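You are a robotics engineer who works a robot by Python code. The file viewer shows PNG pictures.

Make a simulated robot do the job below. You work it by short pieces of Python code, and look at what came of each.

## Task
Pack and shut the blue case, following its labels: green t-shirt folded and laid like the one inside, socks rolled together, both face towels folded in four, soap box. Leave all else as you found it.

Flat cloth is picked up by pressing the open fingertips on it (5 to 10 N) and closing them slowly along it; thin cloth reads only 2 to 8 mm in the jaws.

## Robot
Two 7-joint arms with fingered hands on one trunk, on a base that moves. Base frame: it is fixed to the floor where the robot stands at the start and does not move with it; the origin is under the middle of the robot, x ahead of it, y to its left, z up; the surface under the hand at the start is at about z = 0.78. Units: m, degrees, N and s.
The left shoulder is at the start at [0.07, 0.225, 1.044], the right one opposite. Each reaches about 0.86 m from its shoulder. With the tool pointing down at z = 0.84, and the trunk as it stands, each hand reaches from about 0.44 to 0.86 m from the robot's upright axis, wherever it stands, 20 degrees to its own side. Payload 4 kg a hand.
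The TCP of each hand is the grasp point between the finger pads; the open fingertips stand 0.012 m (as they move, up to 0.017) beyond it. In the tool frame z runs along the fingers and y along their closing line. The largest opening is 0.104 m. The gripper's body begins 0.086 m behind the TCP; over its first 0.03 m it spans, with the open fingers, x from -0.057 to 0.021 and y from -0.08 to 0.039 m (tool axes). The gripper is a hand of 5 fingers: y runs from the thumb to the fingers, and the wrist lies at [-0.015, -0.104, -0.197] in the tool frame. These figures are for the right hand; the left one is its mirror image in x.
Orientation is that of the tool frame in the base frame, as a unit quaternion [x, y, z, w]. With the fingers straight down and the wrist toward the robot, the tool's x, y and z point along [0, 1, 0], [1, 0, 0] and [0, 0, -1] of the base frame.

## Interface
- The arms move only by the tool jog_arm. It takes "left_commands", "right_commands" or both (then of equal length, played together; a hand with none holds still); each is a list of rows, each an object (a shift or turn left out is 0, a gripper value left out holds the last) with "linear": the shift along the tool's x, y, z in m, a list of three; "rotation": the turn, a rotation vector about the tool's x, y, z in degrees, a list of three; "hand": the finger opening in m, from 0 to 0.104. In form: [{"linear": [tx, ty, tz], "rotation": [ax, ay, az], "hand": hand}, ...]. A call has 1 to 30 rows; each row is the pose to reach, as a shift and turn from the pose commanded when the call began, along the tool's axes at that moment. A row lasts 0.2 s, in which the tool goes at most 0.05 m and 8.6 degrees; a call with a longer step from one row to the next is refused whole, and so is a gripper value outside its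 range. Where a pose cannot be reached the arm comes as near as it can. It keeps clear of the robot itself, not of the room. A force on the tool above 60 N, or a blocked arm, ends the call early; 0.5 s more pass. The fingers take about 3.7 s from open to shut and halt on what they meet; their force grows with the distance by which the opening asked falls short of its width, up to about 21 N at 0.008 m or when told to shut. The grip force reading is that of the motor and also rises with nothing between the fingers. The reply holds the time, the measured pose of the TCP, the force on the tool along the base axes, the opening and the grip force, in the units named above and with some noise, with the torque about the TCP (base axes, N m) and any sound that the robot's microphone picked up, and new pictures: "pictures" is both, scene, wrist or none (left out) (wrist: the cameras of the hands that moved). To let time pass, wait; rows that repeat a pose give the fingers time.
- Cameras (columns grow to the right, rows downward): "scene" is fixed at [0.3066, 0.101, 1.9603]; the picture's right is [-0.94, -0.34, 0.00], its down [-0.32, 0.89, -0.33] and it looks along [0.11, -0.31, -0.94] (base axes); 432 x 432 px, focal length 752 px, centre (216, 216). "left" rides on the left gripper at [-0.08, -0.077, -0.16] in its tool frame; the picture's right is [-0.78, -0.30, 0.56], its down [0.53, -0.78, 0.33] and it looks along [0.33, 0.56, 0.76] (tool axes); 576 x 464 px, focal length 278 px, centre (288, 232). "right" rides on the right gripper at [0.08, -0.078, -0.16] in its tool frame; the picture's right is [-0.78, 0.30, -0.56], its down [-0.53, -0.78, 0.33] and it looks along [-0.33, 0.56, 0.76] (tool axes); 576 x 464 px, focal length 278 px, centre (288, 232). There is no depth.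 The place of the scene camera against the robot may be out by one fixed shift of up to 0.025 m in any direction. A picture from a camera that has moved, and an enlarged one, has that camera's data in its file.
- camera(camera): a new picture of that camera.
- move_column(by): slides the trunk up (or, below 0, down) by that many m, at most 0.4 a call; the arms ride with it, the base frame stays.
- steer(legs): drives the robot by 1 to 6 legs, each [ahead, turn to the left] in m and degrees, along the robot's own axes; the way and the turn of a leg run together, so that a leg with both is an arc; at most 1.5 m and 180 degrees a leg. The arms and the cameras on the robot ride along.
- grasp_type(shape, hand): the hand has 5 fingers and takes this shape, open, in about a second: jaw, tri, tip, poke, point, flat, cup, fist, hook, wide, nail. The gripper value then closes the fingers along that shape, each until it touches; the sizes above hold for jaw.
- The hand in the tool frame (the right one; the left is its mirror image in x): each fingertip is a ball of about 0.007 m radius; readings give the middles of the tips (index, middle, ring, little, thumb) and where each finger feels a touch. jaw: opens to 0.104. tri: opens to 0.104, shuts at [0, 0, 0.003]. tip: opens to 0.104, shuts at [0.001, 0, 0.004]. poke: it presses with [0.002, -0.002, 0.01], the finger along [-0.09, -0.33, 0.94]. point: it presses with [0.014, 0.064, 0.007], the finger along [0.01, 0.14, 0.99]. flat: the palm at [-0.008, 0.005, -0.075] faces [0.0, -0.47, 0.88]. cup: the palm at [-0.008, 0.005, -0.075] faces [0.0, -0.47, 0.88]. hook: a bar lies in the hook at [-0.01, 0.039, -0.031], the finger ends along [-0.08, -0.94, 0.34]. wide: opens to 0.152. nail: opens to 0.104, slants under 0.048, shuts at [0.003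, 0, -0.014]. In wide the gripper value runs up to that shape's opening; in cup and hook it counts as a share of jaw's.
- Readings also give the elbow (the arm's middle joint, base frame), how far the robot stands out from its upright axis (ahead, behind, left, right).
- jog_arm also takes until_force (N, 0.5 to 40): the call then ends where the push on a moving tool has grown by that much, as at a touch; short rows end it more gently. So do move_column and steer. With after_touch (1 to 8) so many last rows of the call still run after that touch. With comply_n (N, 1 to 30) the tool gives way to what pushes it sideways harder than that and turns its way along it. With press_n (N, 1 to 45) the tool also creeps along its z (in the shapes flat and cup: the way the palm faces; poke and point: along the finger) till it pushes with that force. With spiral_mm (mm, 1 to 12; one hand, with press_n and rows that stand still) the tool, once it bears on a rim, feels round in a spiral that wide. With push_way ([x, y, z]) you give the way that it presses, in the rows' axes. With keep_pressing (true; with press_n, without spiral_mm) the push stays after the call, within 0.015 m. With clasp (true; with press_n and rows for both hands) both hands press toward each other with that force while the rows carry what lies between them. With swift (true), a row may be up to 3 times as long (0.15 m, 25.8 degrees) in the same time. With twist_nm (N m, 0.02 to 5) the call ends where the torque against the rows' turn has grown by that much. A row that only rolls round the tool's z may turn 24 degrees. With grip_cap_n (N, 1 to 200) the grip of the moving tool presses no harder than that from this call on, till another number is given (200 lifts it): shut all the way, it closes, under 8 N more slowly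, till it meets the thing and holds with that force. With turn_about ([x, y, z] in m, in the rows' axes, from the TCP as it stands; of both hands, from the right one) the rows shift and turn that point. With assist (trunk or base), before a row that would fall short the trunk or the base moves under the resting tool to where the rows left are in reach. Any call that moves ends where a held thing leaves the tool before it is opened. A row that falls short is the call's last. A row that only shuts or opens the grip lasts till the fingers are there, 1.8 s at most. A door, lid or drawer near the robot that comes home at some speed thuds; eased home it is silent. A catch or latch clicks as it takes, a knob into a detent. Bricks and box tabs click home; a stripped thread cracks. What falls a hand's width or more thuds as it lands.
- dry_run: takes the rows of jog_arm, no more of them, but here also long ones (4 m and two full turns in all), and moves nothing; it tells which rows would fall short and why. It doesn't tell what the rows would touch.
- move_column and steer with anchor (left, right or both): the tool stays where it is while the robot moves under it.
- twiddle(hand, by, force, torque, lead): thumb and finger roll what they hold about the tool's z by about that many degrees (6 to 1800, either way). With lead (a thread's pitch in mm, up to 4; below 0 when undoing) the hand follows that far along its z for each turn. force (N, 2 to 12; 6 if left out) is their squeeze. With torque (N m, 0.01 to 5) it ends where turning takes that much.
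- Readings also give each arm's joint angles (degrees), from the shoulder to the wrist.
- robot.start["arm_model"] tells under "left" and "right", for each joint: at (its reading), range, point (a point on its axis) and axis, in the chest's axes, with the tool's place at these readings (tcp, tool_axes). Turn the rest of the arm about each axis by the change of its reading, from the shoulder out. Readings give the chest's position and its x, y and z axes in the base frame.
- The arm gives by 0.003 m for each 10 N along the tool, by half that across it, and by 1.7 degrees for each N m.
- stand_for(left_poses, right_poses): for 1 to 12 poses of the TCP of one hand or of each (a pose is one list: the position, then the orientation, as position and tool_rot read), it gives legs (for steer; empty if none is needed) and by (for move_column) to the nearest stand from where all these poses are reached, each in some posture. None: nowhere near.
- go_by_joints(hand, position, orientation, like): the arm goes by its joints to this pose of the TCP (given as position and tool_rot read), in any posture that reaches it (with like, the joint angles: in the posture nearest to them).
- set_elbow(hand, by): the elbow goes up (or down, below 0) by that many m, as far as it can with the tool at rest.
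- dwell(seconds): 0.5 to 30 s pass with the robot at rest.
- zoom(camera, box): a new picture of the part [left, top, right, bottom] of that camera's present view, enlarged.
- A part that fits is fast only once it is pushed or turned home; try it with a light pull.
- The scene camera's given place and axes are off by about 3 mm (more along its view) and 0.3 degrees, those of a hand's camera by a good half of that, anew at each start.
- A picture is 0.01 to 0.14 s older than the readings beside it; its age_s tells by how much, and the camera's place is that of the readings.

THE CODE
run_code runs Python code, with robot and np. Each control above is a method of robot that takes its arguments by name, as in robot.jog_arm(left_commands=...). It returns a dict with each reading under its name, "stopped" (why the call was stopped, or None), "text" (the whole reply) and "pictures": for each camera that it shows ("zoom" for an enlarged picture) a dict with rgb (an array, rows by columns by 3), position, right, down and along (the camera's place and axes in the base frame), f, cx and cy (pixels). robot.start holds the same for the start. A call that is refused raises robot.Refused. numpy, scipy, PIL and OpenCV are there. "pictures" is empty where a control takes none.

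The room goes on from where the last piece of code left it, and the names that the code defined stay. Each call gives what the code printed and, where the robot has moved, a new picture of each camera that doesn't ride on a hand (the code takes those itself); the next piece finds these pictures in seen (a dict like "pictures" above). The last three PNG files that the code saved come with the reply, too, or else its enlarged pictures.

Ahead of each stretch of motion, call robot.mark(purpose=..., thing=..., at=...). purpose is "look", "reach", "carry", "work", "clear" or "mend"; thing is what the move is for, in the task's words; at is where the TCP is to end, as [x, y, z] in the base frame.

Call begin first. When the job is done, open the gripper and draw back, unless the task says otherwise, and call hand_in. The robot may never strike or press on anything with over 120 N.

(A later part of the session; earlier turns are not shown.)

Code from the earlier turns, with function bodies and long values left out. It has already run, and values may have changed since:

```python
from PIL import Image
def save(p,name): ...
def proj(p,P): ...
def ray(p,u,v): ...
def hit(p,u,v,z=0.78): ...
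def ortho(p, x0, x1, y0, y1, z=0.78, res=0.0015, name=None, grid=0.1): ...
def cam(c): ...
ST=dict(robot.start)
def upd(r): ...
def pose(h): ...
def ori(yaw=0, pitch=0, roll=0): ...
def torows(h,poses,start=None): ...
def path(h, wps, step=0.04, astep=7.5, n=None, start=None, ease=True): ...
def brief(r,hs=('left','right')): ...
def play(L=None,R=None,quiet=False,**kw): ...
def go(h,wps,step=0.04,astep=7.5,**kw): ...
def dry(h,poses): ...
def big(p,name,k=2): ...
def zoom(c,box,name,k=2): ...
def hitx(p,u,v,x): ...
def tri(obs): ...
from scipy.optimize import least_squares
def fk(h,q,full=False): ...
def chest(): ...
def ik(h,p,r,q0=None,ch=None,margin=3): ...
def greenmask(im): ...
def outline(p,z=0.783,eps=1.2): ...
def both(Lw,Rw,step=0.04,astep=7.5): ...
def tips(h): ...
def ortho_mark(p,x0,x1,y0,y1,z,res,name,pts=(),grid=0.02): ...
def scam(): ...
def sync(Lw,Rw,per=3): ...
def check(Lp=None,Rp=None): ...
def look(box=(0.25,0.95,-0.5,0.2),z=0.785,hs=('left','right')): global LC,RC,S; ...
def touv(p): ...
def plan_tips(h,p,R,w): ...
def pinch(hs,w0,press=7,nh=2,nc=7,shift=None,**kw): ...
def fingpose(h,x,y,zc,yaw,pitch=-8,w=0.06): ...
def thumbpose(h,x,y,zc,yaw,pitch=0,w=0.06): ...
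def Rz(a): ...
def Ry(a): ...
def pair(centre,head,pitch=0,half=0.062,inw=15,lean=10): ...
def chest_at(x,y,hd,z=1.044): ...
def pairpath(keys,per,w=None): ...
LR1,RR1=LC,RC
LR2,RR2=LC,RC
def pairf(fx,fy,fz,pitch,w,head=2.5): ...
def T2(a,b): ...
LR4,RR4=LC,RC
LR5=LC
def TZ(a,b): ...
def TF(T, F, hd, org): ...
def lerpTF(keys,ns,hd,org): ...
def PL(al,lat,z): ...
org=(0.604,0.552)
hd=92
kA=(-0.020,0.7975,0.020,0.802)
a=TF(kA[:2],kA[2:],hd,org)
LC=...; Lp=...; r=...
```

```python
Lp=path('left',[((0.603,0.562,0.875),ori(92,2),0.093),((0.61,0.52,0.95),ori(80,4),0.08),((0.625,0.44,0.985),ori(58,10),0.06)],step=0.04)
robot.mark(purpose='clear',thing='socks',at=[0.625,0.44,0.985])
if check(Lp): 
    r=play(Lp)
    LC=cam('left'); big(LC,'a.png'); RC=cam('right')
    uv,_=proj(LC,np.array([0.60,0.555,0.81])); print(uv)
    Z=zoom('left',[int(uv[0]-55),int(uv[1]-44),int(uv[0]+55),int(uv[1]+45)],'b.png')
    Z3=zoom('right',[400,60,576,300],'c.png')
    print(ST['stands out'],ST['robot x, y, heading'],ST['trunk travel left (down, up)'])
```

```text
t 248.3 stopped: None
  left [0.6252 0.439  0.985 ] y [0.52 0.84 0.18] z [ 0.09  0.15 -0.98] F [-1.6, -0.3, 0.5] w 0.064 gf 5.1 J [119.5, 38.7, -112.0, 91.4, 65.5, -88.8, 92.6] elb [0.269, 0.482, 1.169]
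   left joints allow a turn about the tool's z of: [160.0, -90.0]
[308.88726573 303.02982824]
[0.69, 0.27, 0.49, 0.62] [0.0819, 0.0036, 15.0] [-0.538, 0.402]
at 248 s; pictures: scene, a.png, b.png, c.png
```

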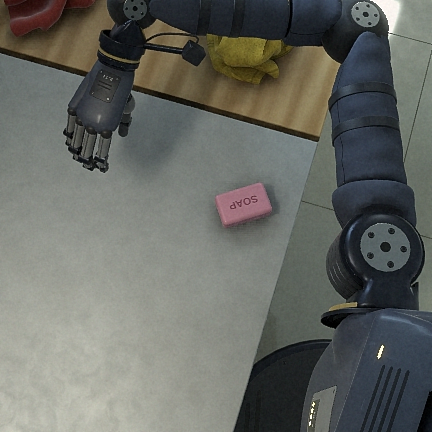

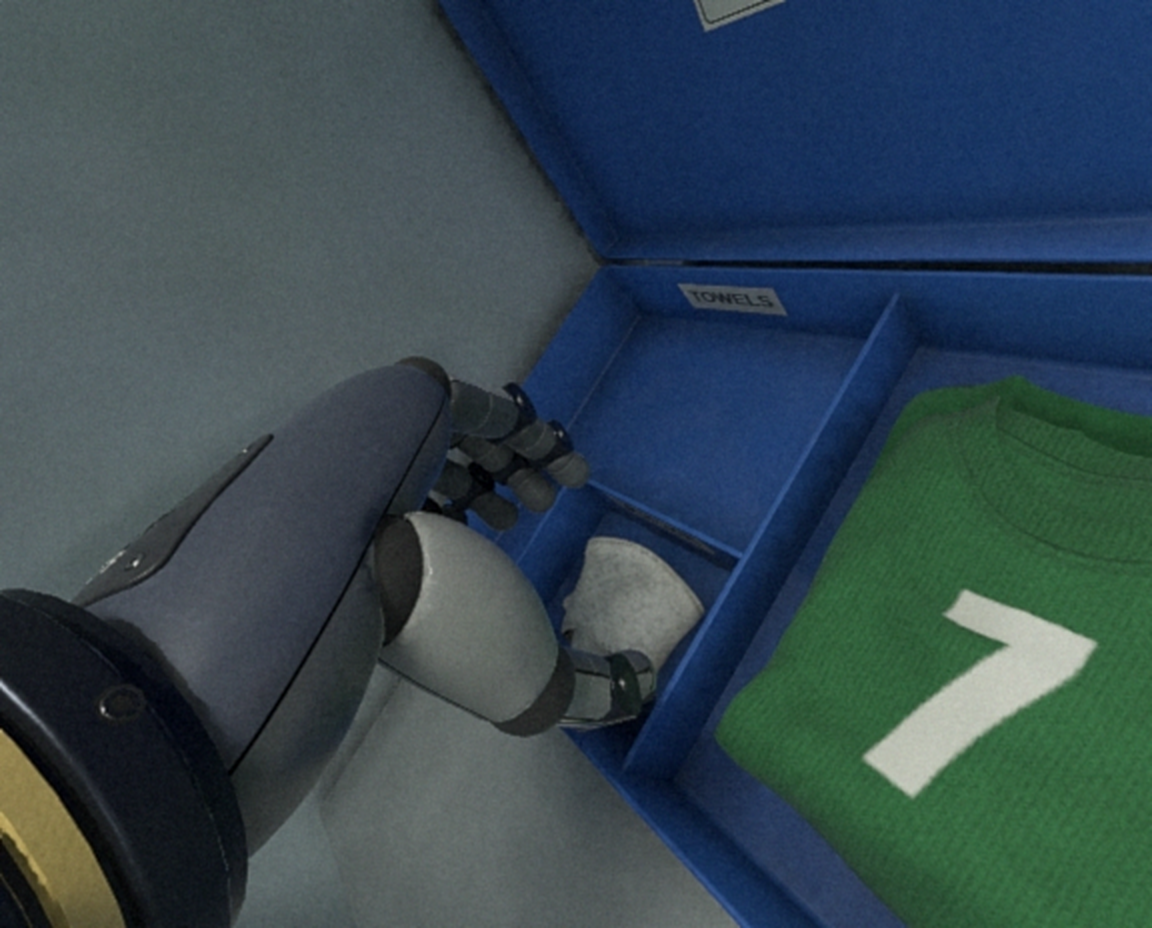

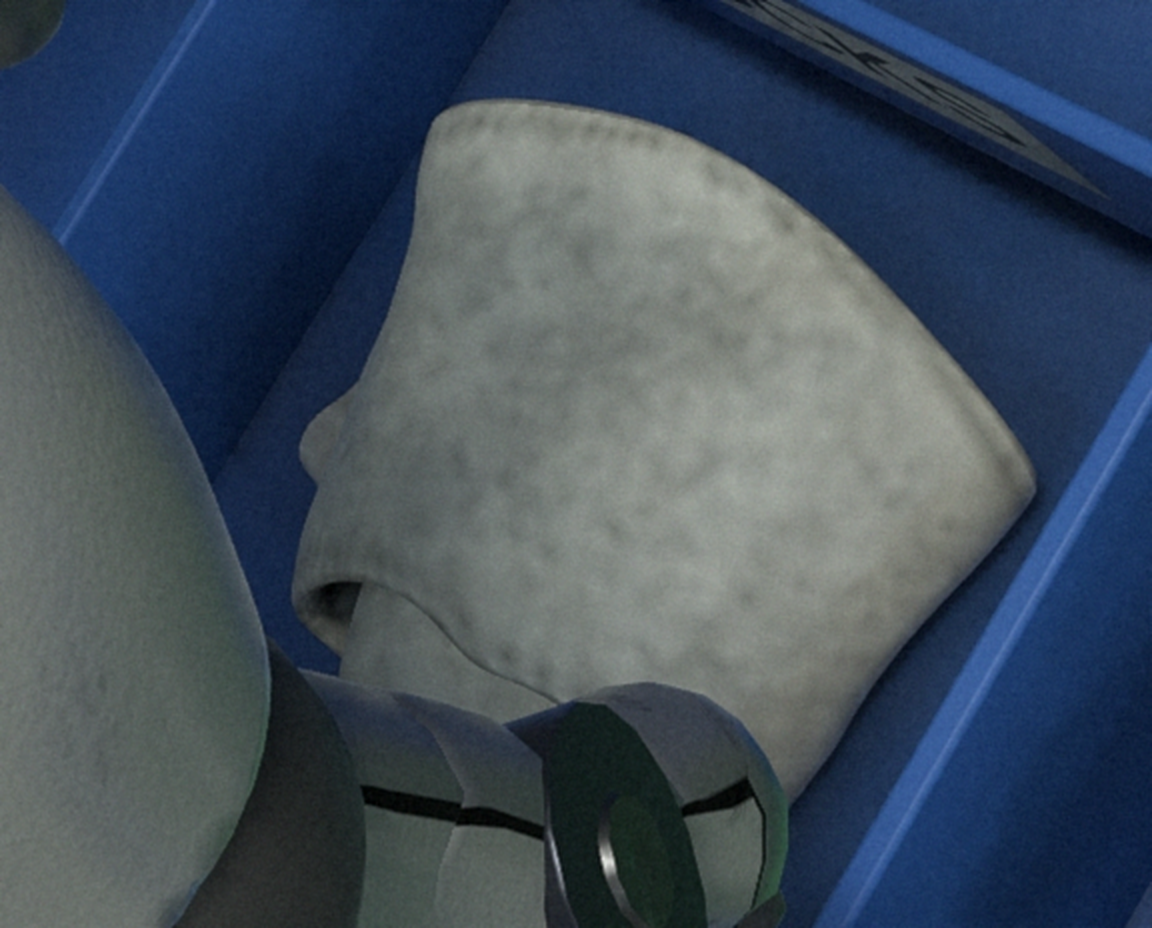

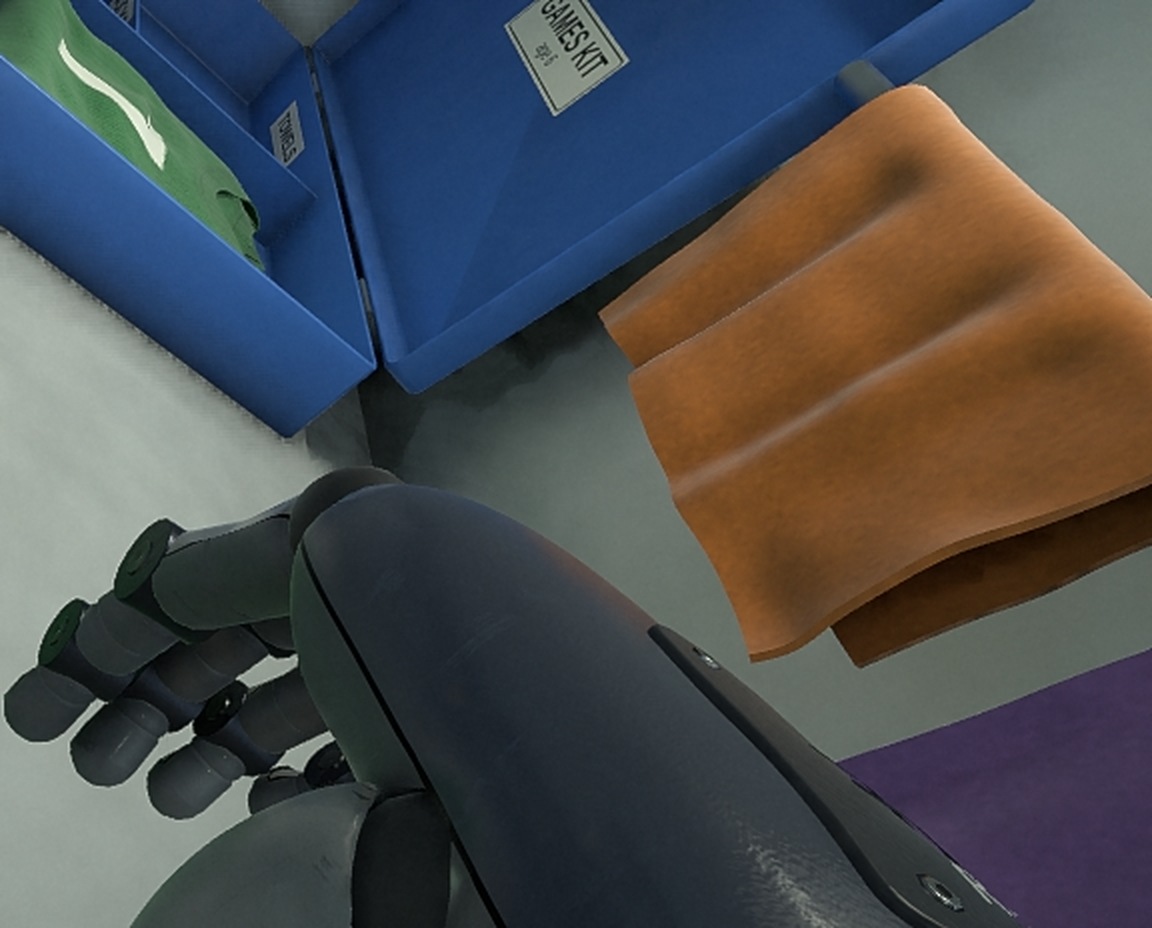

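```python
ZR5=Z3; RR6=RC
names=['LR1','RR1','LR2','RR2','LR3','RR3','LR4','RR4','LR5']
W=Image.new('RGB',(576*3,464*3))
for i,n in enumerate(names):
    p=globals()[n]; W.paste(Image.fromarray(p['rgb']),(576*(i%3),464*(i//3))); print(n,np.round(p['position'],3),p['rgb'].shape,p['f'])
W.save('a.png')
```

```text
LR1 [0.476 0.054 1.236] (464, 576, 3) 278.5
RR1 [0.464 0.004 1.235] (464, 576, 3) 278.5
LR2 [0.449 0.155 1.235] (464, 576, 3) 278.5
RR2 [0.45  0.104 1.236] (464, 576, 3) 278.5
LR3 [0.648 0.379 1.144] (464, 576, 3) 278.5
RR3 [0.65  0.326 1.144] (464, 576, 3) 278.5
LR4 [0.474 0.049 1.251] (464, 576, 3) 278.5
RR4 [ 0.522 -0.371  1.068] (464, 576, 3) 278.5
LR5 [ 0.615 -0.015  1.186] (464, 576, 3) 278.5
at 248 s; pictures: a.png
```

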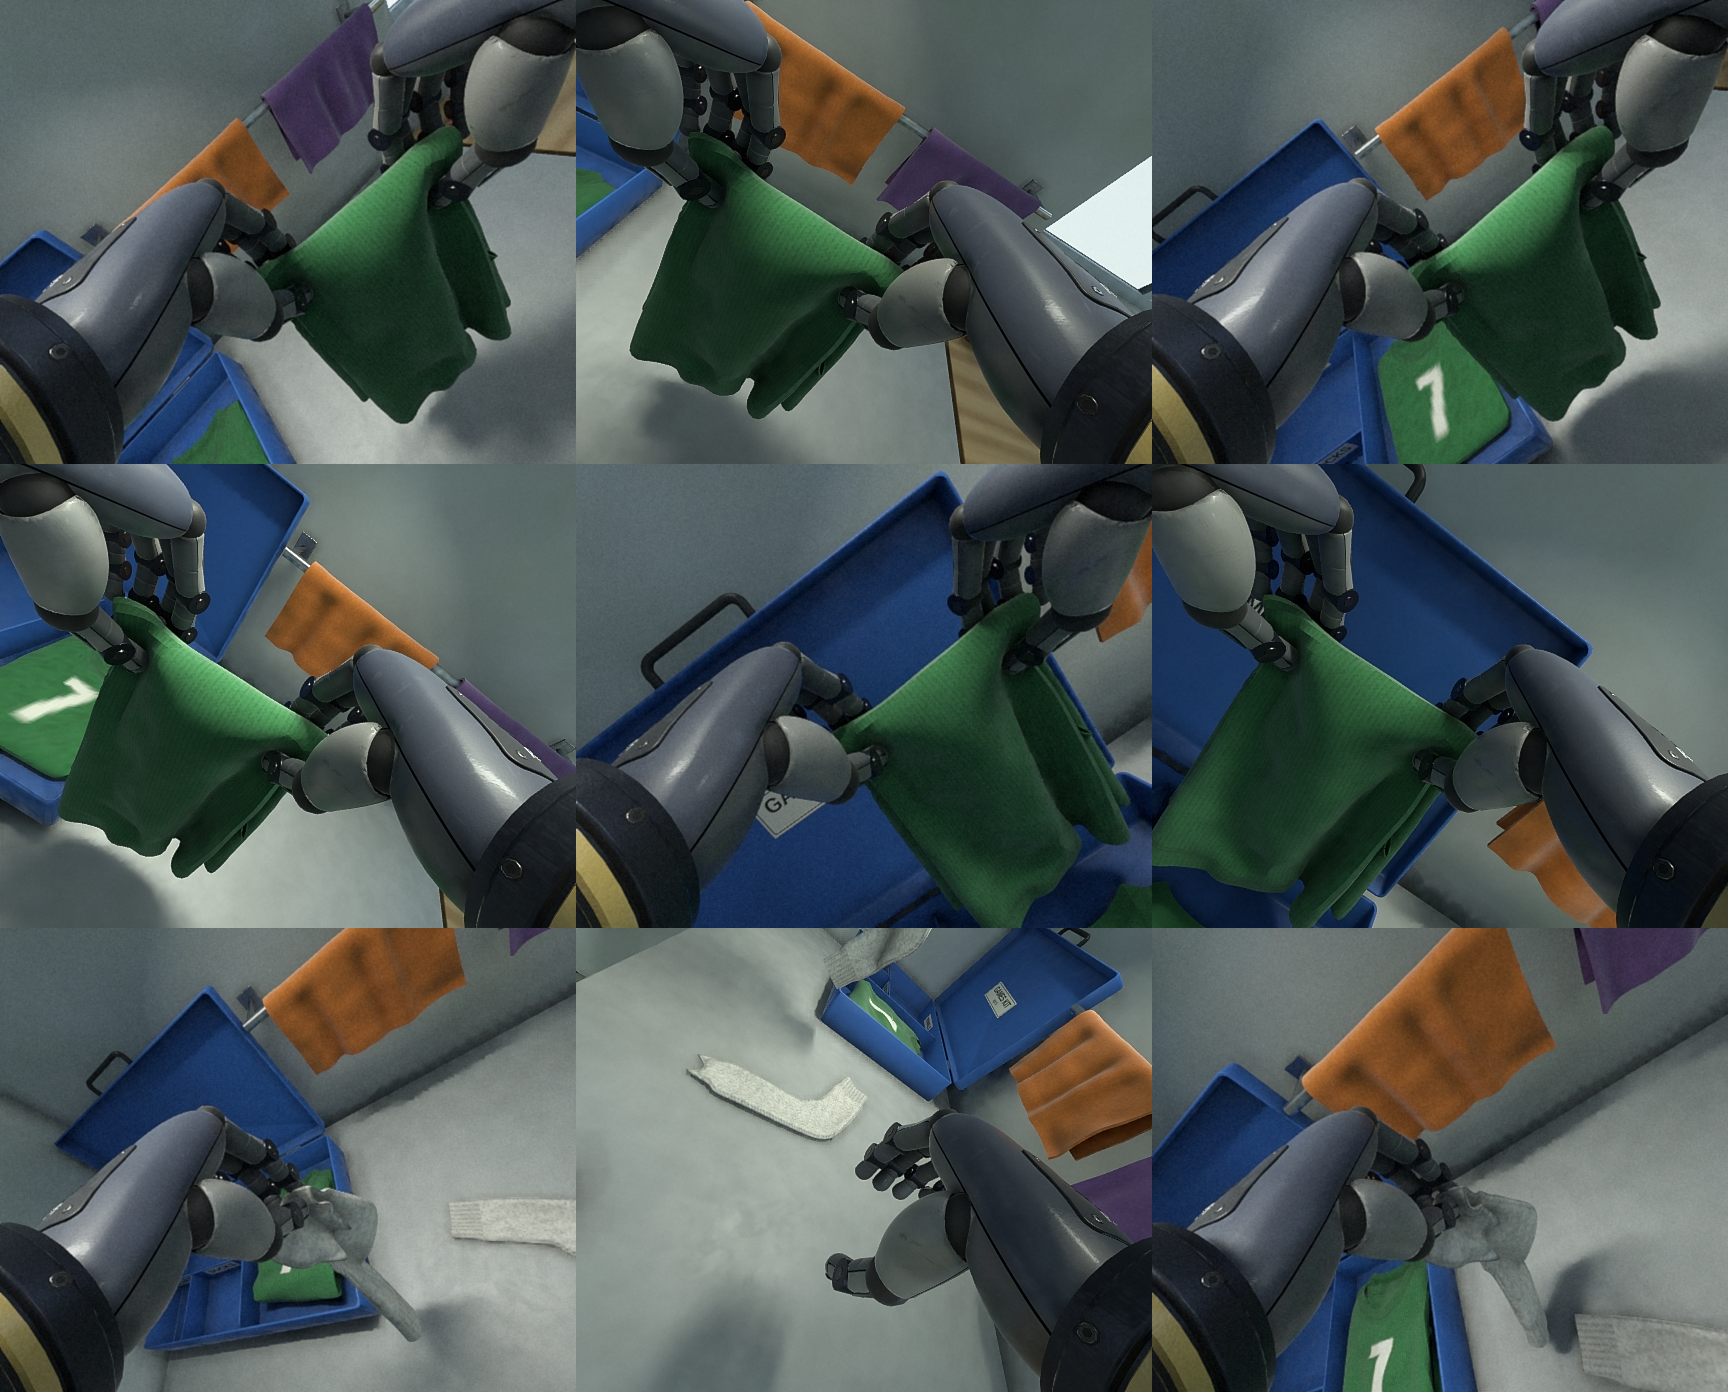

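```python
T={'o front BR':[(LR5,402,118),(ZR5,376,330),(LR4,466,56),(LR1,289,193)],
'o front BL':[(ZR5,299.5,157),(LR4,316,147),(LR2,266,199)],
'o top L':[(ZR5,455,43),(LR2,223,130),(RR2,312,99)],
'o top R':[(LR1,238,119),(RR1,329,108),(LR2,351,28)],
'p front BL':[(LR1,309,174),(LR5,454,85),(LR4,510,28)],
'p back BL':[(LR1,296,160),(LR5,435,55)],
'p top L':[(LR1,261,96),(RR1,354,128),(RR2,460,215)],
'p top R':[(LR1,368,4),(RR1,464,205)]}
for k,v in T.items():
    q,e=tri(v); print(k,np.round(q,4),e)
for x in(0.93,0.94,0.95): print('o back BR',np.round(hitx(ZR5,430,333,x),4))
```

```text
o front BR [ 0.9087 -0.0584  0.9689] [0.0006, 0.0004, 0.0019, 0.0017]
o front BL [0.909  0.1959 0.9729] [0.0038, 0.0066, 0.0086]
o top L [0.9005 0.1848 1.1239] [0.0027, 0.0031, 0.0005]
o top R [ 0.9198 -0.063   1.1257] [0.0012, 0.0011, 0.0003]
p front BL [ 0.908  -0.1127  0.9693] [0.0024, 0.0027, 0.0008]
p back BL [ 0.9322 -0.1134  0.9973] [0.0011, 0.0011]
p top L [ 0.9183 -0.1136  1.1249] [0.0032, 0.0009, 0.0023]
p top R [ 0.9225 -0.3649  1.1233] [0.0002, 0.0002]
o back BR [ 0.93   -0.0654  0.9952]
o back BR [ 0.94   -0.0579  0.9934]
o back BR [ 0.95   -0.0503  0.9916]
at 248 s; pictures: none, as the robot has not moved
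```

```python
tests=[('left',(0.92,0.155,1.113),-7,47),('right',(0.92,-0.03,1.113),7,47),('left',(0.92,-0.148,1.113),-10,47),('right',(0.92,-0.33,1.113),7,47),
('left',(0.76,0.155,1.20),-7,47),('right',(0.76,-0.03,1.20),7,47),('left',(0.76,-0.148,1.20),-10,47),('right',(0.76,-0.33,1.20),7,47),
('left',(0.57,0.10,0.80),-7,15),('right',(0.57,-0.09,0.80),7,15),('left',(0.62,0.0,0.80),-90,0),('left',(0.82,0.61,0.90),2.5,22),('left',(0.735,0.61,0.81),2.5,12),('left',(0.595,0.685,0.81),2.5,0),('left',(0.595,0.685,0.81),92.5,0),('left',(0.92,0.5,1.21),0,50),('left',(0.50,0.48,0.88),0,10)]
for st in[(0.10,0.003,-8),(0.105,0.003,-3)]:
    print(st)
    for h,p,hd_,pt in tests:
        q0=[85,20,-85,95,50,-70,70]
        q,e,ea,el=ik(h,p,ori(hd_,pt),q0,chest_at(*st)); print('  ',h,p,hd_,pt,np.round(q),round(e,1),round(ea,1),np.round(el,2))
```

```text
(0.1, 0.003, -8)
   left (0.92, 0.155, 1.113) -7 47 [ 97.  43. -79.  78.  31. -43.  57.] 0.0 0.0 [0.48 0.39 1.08]
   right (0.92, -0.03, 1.113) 7 47 [101.  -1. -85.  46.  31. -37.  63.] 0.0 0.0 [ 0.46 -0.25  1.11]
   left (0.92, -0.148, 1.113) -10 47 [103.  -2. -89.  42.  26. -46.  71.] 0.0 0.0 [0.51 0.14 1.12]
   right (0.92, -0.33, 1.113) 7 47 [ 95.  28. -72.  48.  70. -24.   9.] 0.0 0.0 [ 0.41 -0.41  1.08]
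   left (0.76, 0.155, 1.2) -7 47 [106.  54. -70. 108.  41. -68.  57.] 0.0 0.0 [0.43 0.44 1.11]
   right (0.76, -0.03, 1.2) 7 47 [109.  15. -76.  88.  34. -67.  67.] 0.0 0.0 [ 0.43 -0.34  1.15]
   left (0.76, -0.148, 1.2) -10 47 [112.   8. -81.  80.  30. -77.  73.] 0.0 0.0 [0.5  0.2  1.17]
   right (0.76, -0.33, 1.2) 7 47 [102.  51. -69.  89.  59. -45.  34.] 0.0 0.0 [ 0.32 -0.5   1.1 ]
   left (0.57, 0.1, 0.8) -7 15 [ 66.  54. -85. 141.  19. -89.  87.] 2.2 0.5 [0.43 0.44 0.96]
   right (0.57, -0.09, 0.8) 7 15 [ 76.  34. -93. 129.  23. -82.  85.] 0.0 0.0 [ 0.39 -0.43  0.97]
   left (0.62, 0.0, 0.8) -90 0 [ 68.  38. -68.  98.  91. -67. -29.] 0.0 0.0 [0.48 0.37 0.95]
   left (0.82, 0.61, 0.9) 2.5 22 [ 69.  71. -54.  48.  95. -41. -24.] 0.0 0.0 [0.36 0.5  1.01]
   left (0.735, 0.61, 0.81) 2.5 12 [ 70.  84. -79.  64. 106. -33. -19.] 0.0 0.0 [0.3  0.53 1.03]
   left (0.595, 0.685, 0.81) 2.5 0 [  96.   98. -102.   65.  109.  -51.  -30.] 0.0 0.0 [0.22 0.55 1.04]
   left (0.595, 0.685, 0.81) 92.5 0 [ 82.  88. -88.  76.  54. -84.  92.] 0.0 0.0 [0.28 0.54 1.04]
   left (0.92, 0.5, 1.21) 0 50 [103.  51. -54.  36.  79. -38. -21.] 0.0 0.0 [0.45 0.43 1.1 ]
   left (0.5, 0.48, 0.88) 0 10 [ 96. 128. -90. 127.  83. -49.   9.] 0.0 0.0 [0.05 0.51 1.02]
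(0.105, 0.003, -3)
   left (0.92, 0.155, 1.113) -7 47 [ 98.  35. -79.  73.  31. -41.  57.] 0.0 0.0 [0.47 0.38 1.08]
   right (0.92, -0.03, 1.113) 7 47 [100.   9. -84.  58.  27. -43.  65.] 0.0 0.0 [ 0.48 -0.28  1.11]
   left (0.92, -0.148, 1.113) -10 47 [103. -13. -90.  31.  30. -41.  68.] 0.0 0.0 [0.49 0.12 1.12]
   right (0.92, -0.33, 1.113) 7 47 [ 95.  39. -74.  58.  63. -26.  19.] 0.0 0.0 [ 0.42 -0.43  1.07]
   left (0.76, 0.155, 1.2) -7 47 [105.  47. -69. 105.  40. -67.  57.] 0.0 0.0 [0.43 0.44 1.11]
   right (0.76, -0.03, 1.2) 7 47 [109.  22. -76.  94.  34. -71.  67.] 0.0 0.0 [ 0.45 -0.35  1.15]
   left (0.76, -0.148, 1.2) -10 47 [113.   1. -81.  76.  31. -74.  73.] 0.0 0.0 [0.49 0.2  1.17]
   right (0.76, -0.33, 1.2) 7 47 [102.  60. -68.  95.  59. -47.  34.] 0.0 0.0 [ 0.33 -0.51  1.09]
   left (0.57, 0.1, 0.8) -7 15 [ 74.  48. -93. 139.  20. -87.  90.] 0.0 0.0 [0.42 0.44 0.98]
   right (0.57, -0.09, 0.8) 7 15 [ 75.  40. -93. 134.  21. -85.  87.] 0.0 0.0 [ 0.41 -0.43  0.97]
   left (0.62, 0.0, 0.8) -90 0 [ 69.  31. -68.  94.  90. -69. -31.] 0.0 0.0 [0.47 0.36 0.94]
   left (0.82, 0.61, 0.9) 2.5 22 [ 72.  62. -53.  45.  90. -43. -24.] 0.0 0.0 [0.36 0.5  1.  ]
   left (0.735, 0.61, 0.81) 2.5 12 [ 65.  76. -69.  62.  98. -37. -16.] 0.0 0.0 [0.29 0.54 1.01]
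   left (0.595, 0.685, 0.81) 2.5 0 [ 83.  91. -91.  65. 110. -49. -28.] 0.0 0.0 [0.22 0.55 1.04]
   left (0.595, 0.685, 0.81) 92.5 0 [ 82.  80. -87.  74.  53. -85.  92.] 0.0 0.0 [0.28 0.54 1.03]
   left (0.92, 0.5, 1.21) 0 50 [103.  42. -52.  30.  80. -37. -25.] 0.0 0.0 [0.44 0.42 1.11]
   left (0.5, 0.48, 0.88) 0 10 [ 93. 120. -89. 127.  81. -48.  13.] 0.0 0.0 [0.05 0.53 1.04]
at 248 s; pictures: none, as the robot has not moved
```

```python
robot.mark(purpose='reach',thing='orange face towel',at=[0.92,0.155,1.113])
r=upd(robot.steer(legs=[[0.018,-21]],anchor='right')); brief(r); print(ST['robot x, y, heading'])
def railpose(h,y,back,pitch=47,xr=0.920,zr=1.113,inw=7,w=0.05):
    R=ori(-inw if h=='left' else inw,pitch)
    return (np.array([xr,y,zr])-R.apply([0,0,0.0037+back]),R,w)
a=railpose('left',0.155,0.12); b=railpose('right',-0.03,0.12)
pl,_=pose('left'); pr,_=pose('right')
Lw=[((0.77,0.19,1.10),ori(15,28),0.05),a]; Rw=[((0.71,-0.15,1.08),ori(46,30),0.05),b]
Lp,Rp=sync(Lw,Rw,[7,7])
if check(Lp,Rp):
    r=play(Lp,Rp)
    LC=cam('left'); RC=cam('right'); big(LC,'a.png'); big(RC,'b.png')
```

```text
t 252.5 stopped: None
  left [0.7645 0.2145 0.9847] y [0.78 0.59 0.18] z [ 0.14  0.11 -0.98] F [-2.4, -2.8, -0.1] w 0.0625 gf 0.0 J [119.4, 38.6, -112.6, 91.6, 65.3, -88.5, 93.3] elb [0.448, 0.382, 1.172]
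  right [ 0.6112 -0.272   0.9267] y [0.09 0.98 0.2 ] z [ 0.01  0.2  -0.98] F [0.4, -1.1, 0.6] w 0.0548 gf 0.0 J [94.2, 54.7, -86.9, 82.1, 135.5, -75.4, -66.7] elb [0.32, -0.508, 1.062]
[0.0918, -0.0001, -6.1]
t 256.4 stopped: None
  left [0.83   0.1664 1.197 ] y [ 0.68 -0.08  0.73] z [ 0.73 -0.09 -0.68] F [-0.6, -2.0, 0.5] w 0.0495 gf 0.1 J [126.4, 47.4, -104.8, 91.5, 44.9, -45.9, 67.2] elb [0.408, 0.425, 1.183]
  right [ 0.8302 -0.0393  1.1975] y [0.67 0.08 0.73] z [ 0.73  0.08 -0.68] F [1.1, 1.3, 0.2] w 0.0499 gf 0.1 J [124.1, 11.8, -105.6, 72.2, 45.7, -44.8, 78.9] elb [0.409, -0.308, 1.225]
   left joints allow a turn about the tool's z of: [20.0, -140.0] | right joints allow a turn about the tool's z of: [70.0, -30.0]
at 256 s; pictures: scene, a.png, b.png
```

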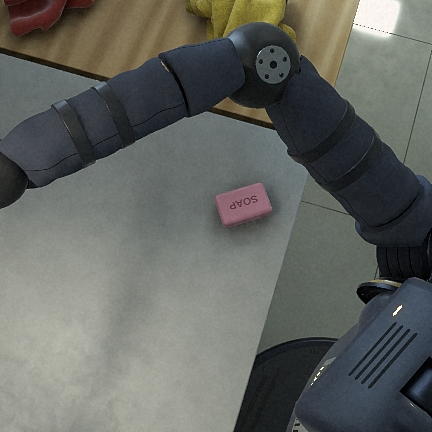

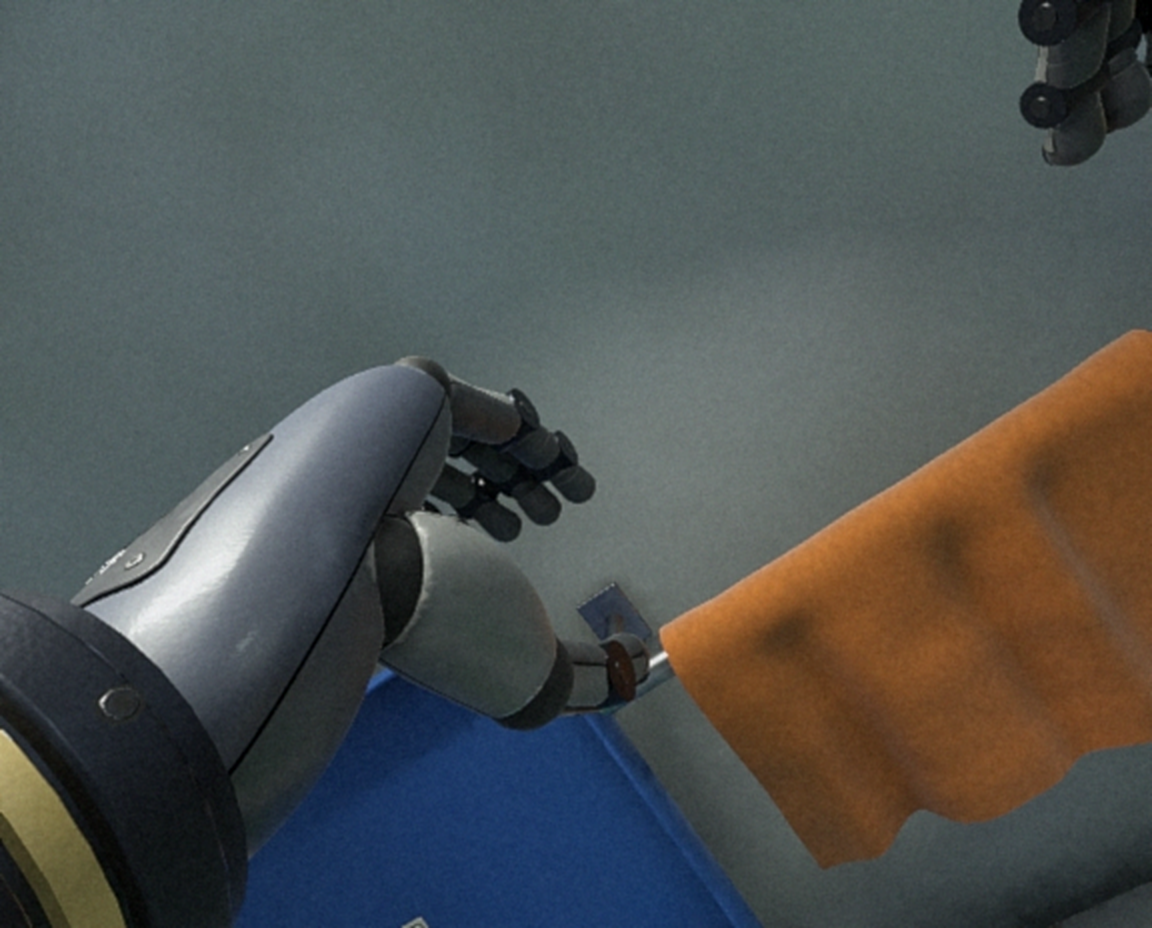

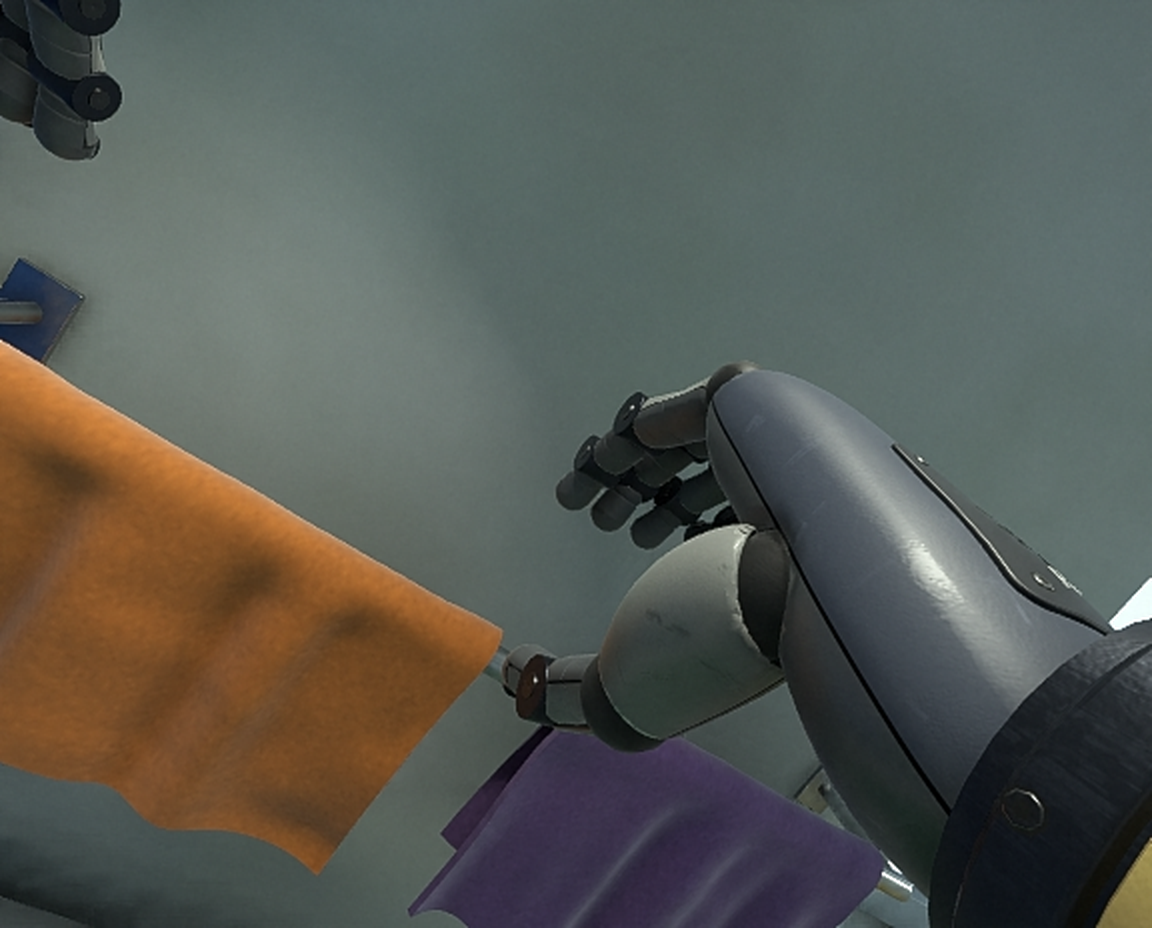

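```python
LR7,RR7=LC,RC
ZA=zoom('left',[280,280,376,357],'a.png'); ZB=zoom('right',[200,290,296,367],'b.png'); ZC=zoom('right',[385,370,481,460],'c.png')
```

```text
at 256 s; pictures: a.png, b.png, c.png
```

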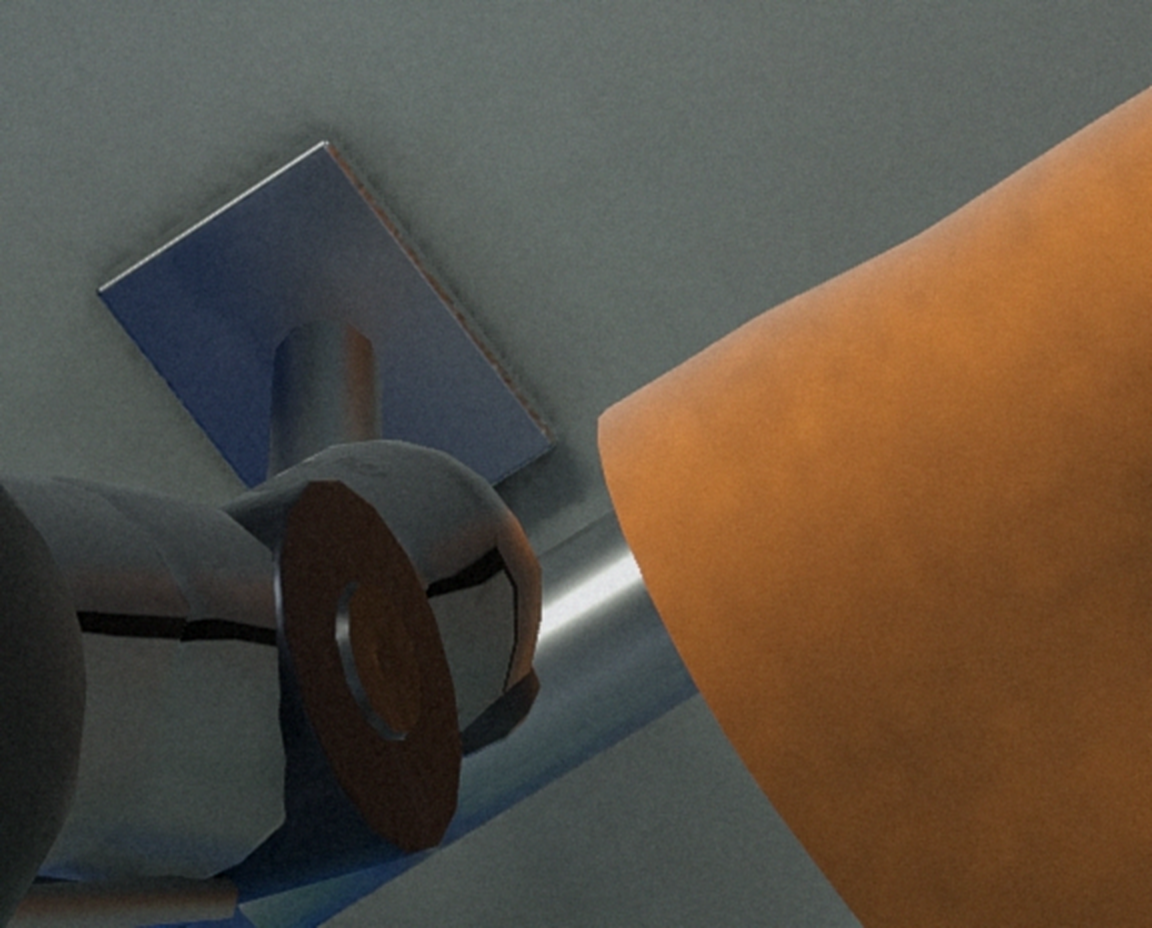

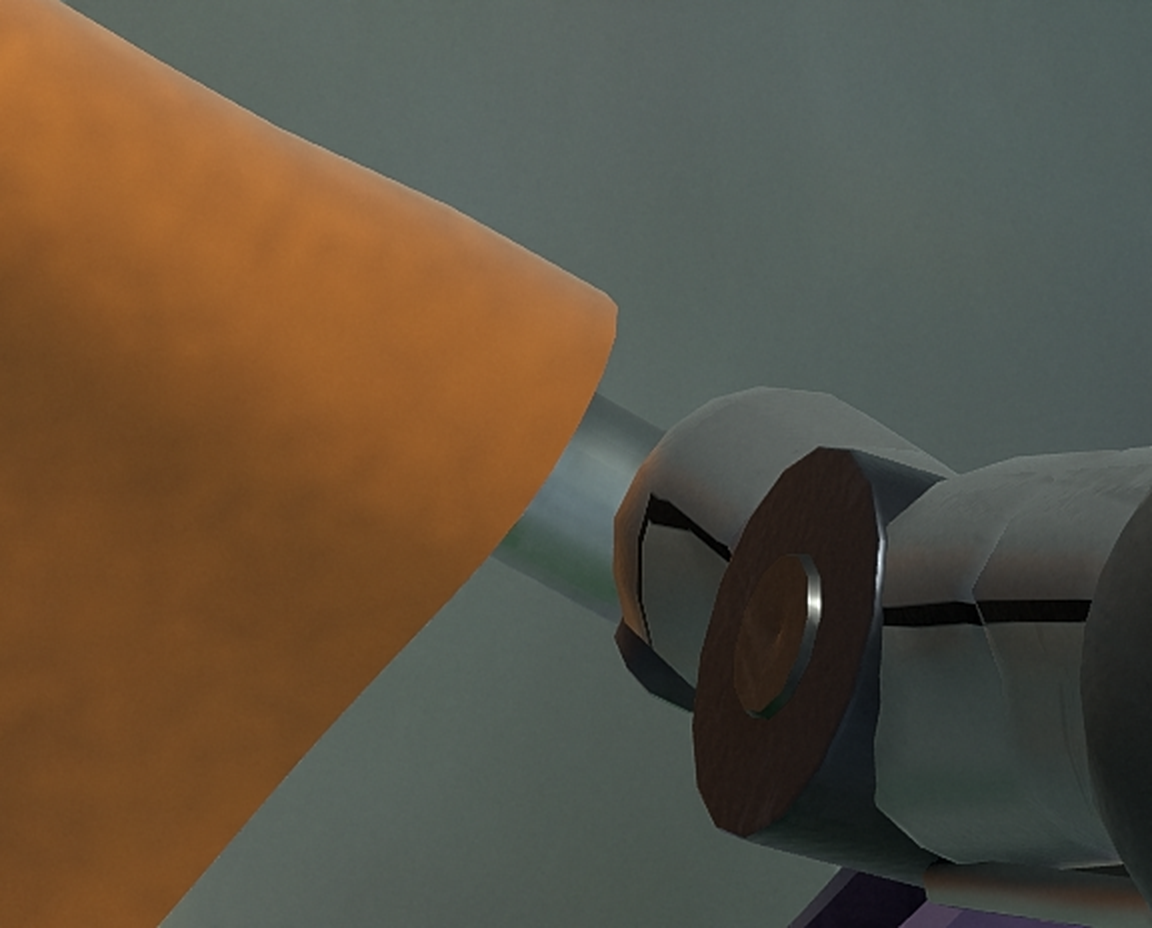

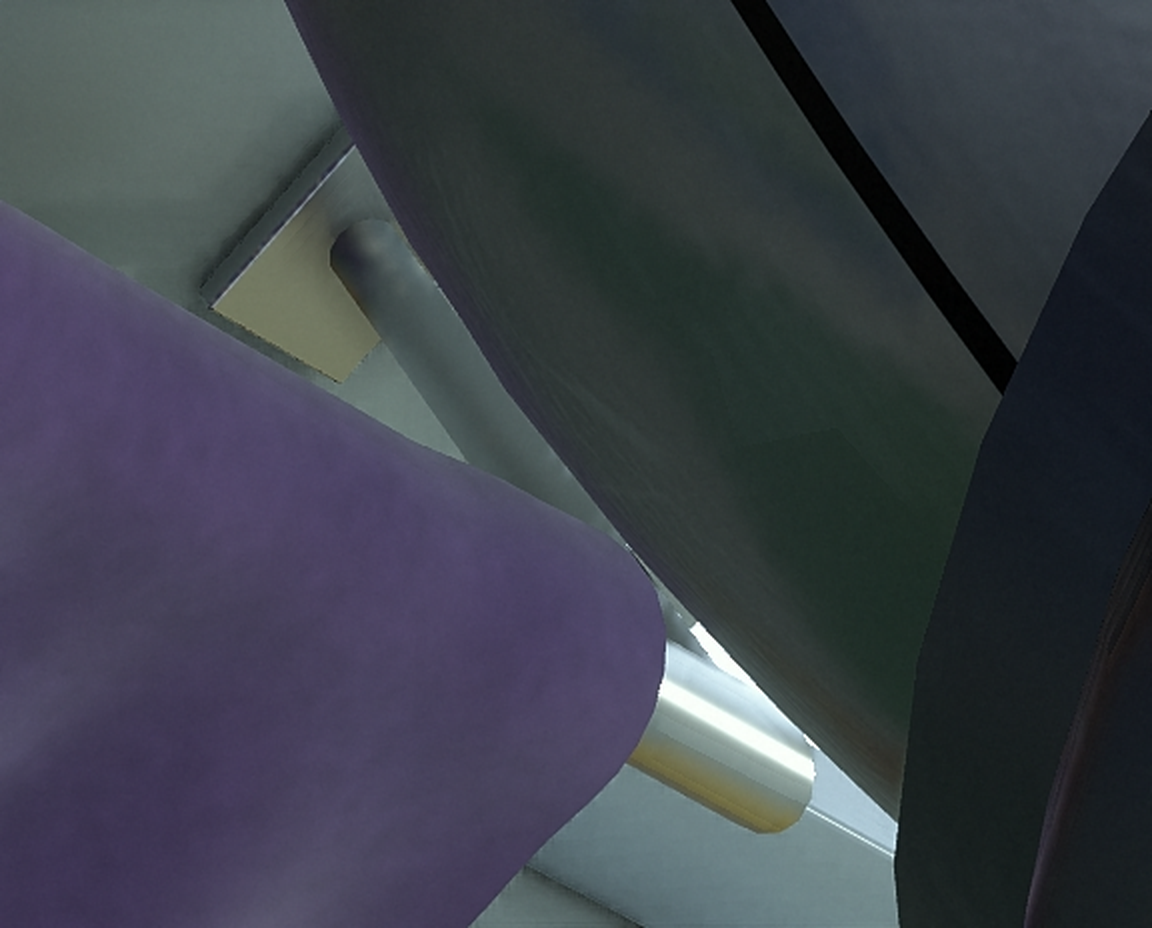

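```python
def ray_(p,u,v):
    d=np.array(p['along'])+np.array(p['right'])*(u-p['cx'])/p['f']+np.array(p['down'])*(v-p['cy'])/p['f']; return np.array(p['position']),d/np.linalg.norm(d)
obs=[(ZA,610,512,1),(ZA,545,552,1),(ZA,697,690,-1),(ZA,450,843,-1),(ZB,597,393,1),(ZB,665,432,1),(ZB,492,555,-1),(ZB,612,620,-1),(ZC,670,642,1),(ZC,750,685,1),(ZC,630,764,-1),(ZC,750,828,-1),(ZR5,866,63,1),(ZR5,890,84,1),(ZR5,838,88,-1),(ZR5,852,108,-1),
(ZA,700,355,2),(ZA,1000,178,2),(ZB,200,85,2),(ZB,550,265,2),(ZC,100,260,2),(ZC,500,480,2),(RR7,200,465,2),(RR7,400,577,2),(LR7,900,478,2),(LR7,1050,380,2),(ZR5,1000,167,2),(ZR5,1100,255,2)]
def res(x):
    c=np.array([x[0],0,x[2]]); a=np.array([x[1],1,0]); a/=np.linalg.norm(a); o_=[]
    for p,u,v,s in obs:
        o,d=ray_(p,u/2,v/2); n=np.cross(d,a); n/=np.linalg.norm(n); n*=np.sign(n[2])
        o_.append(((o-c)@n-(x[4] if s==2 else s*x[3]))*1000)
    return o_
s=least_squares(res,[0.92,0,1.113,0.009,0.013]); print(np.round(s.x,4),np.round(s.fun,1))
RAIL=s.x
print('plate',tri([(ZA,325/2,143/2),(RR7,84/2,297/2)]),tri([(ZA,100/2,290/2),(RR7,20/2,258/2)]))
print('o top L',hitx(ZA,600/2,430/2,RAIL[0]+RAIL[1]*0.19-0.003),'o top R',hitx(ZB,615/2,315/2,RAIL[0]-RAIL[1]*0.06-0.003),'p top R',hitx(ZC,662/2,620/2,RAIL[0]-RAIL[1]*0.37-0.003))
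for nm,v in {'o front BR':[(LR5,402,118),(ZR5,376,330),(RR7,159,437)],'o front BL':[(ZR5,299.5,157),(LR7,412,434)],'p front BL':[(LR5,454,85),(RR7,204.5,458),(LR1,309,174)],'p back BL':[(LR5,435,55),(RR7,220.5,417),(LR1,296,160)]}.items():
    q,e=tri(v); print(nm,np.round(q,4),e)
```

```text
[ 0.9145 -0.0383  1.1104  0.0076  0.0133] [ 0.7  0.7  0.4  0.2 -1.1 -1.1 -1.6 -1.5  0.2  0.6  0.2  0.5 -0.2  0.1
  1.6  0.1  1.8  1.1 -1.3  0.4 -0.3  1.2 -4.  -2.4  2.1  3.4 -1.3 -0.7]
plate (array([0.98061608, 0.20889884, 1.1335092 ]), [0.001, 0.001]) (array([0.97275838, 0.23602793, 1.13567859]), [0.0012, 0.0012])
o top L [0.90419193 0.18146601 1.1278922 ] o top R [ 0.91377346 -0.06182668  1.12615457] p top R [ 0.92565455 -0.3667867   1.12260109]
o front BR [ 0.9051 -0.0588  0.9686] [0.0031, 0.002, 0.0042]
o front BL [0.9004 0.1874 0.972 ] [0.0003, 0.0003]
p front BL [ 0.8856 -0.105   0.9845] [0.0027, 0.0005, 0.003]
p back BL [ 0.9164 -0.1072  1.0058] [0.002, 0.0016, 0.0007]
at 256 s; pictures: none, as the robot has not moved
```

```python
def railp(h,y,back,w,pitch=47,inw=8,dz=0.0,dx=0.0):
    R=ori(2.2+(-inw if h=='left' else inw),pitch)
    return (np.array([RAIL[0]+RAIL[1]*y+dx,y,RAIL[2]+dz])-R.apply([0,0,0.0037+back]),R,w)
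yl,yr=0.150,-0.030
robot.mark(purpose='reach',thing='orange face towel',at=[0.908,0.15,1.112])
Lp,Rp=sync([railp('left',yl,0.04,0.046),railp('left',yl,-0.002,0.046)],[railp('right',yr,0.04,0.046),railp('right',yr,-0.002,0.046)],[3,4])
if check(Lp,Rp):
    r=play(Lp,Rp)
    ZA=zoom('left',[230,200,390,329],'a.png'); ZB=zoom('right',[186,200,346,329],'b.png')
    print(np.round(tips('left'),4),np.round(tips('right'),4))
```

```text
t 258.9 stopped: None
  left [0.9068 0.1501 1.1122] y [ 0.68 -0.07  0.73] z [ 0.73 -0.08 -0.68] F [-2.4, -2.0, 0.5] w 0.0454 gf 0.1 J [113.6, 39.7, -105.8, 79.0, 31.5, -38.5, 77.2] elb [0.456, 0.386, 1.148]
  right [ 0.9141 -0.031   1.1115] y [0.67 0.12 0.73] z [ 0.72  0.13 -0.68] F [0.1, -0.2, -0.9] w 0.0457 gf 0.1 J [111.1, 3.3, -108.7, 51.3, 40.7, -29.0, 78.1] elb [0.451, -0.263, 1.159]
   left joints allow a turn about the tool's z of: [30.0, -110.0] | right joints allow a turn about the tool's z of: [50.0, -10.0]
[[0.9299 0.1414 1.1311]
 [0.9312 0.1578 1.1313]
 [0.931  0.1761 1.1352]
 [0.9251 0.1909 1.1449]
 [0.8877 0.152  1.0873]] [[ 0.9363 -0.0204  1.1303]
 [ 0.9391 -0.038   1.1306]
 [ 0.9394 -0.054   1.1336]
 [ 0.9354 -0.0699  1.1438]
 [ 0.8951 -0.0343  1.0875]]
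at 259 s; pictures: scene, a.png, b.png
```

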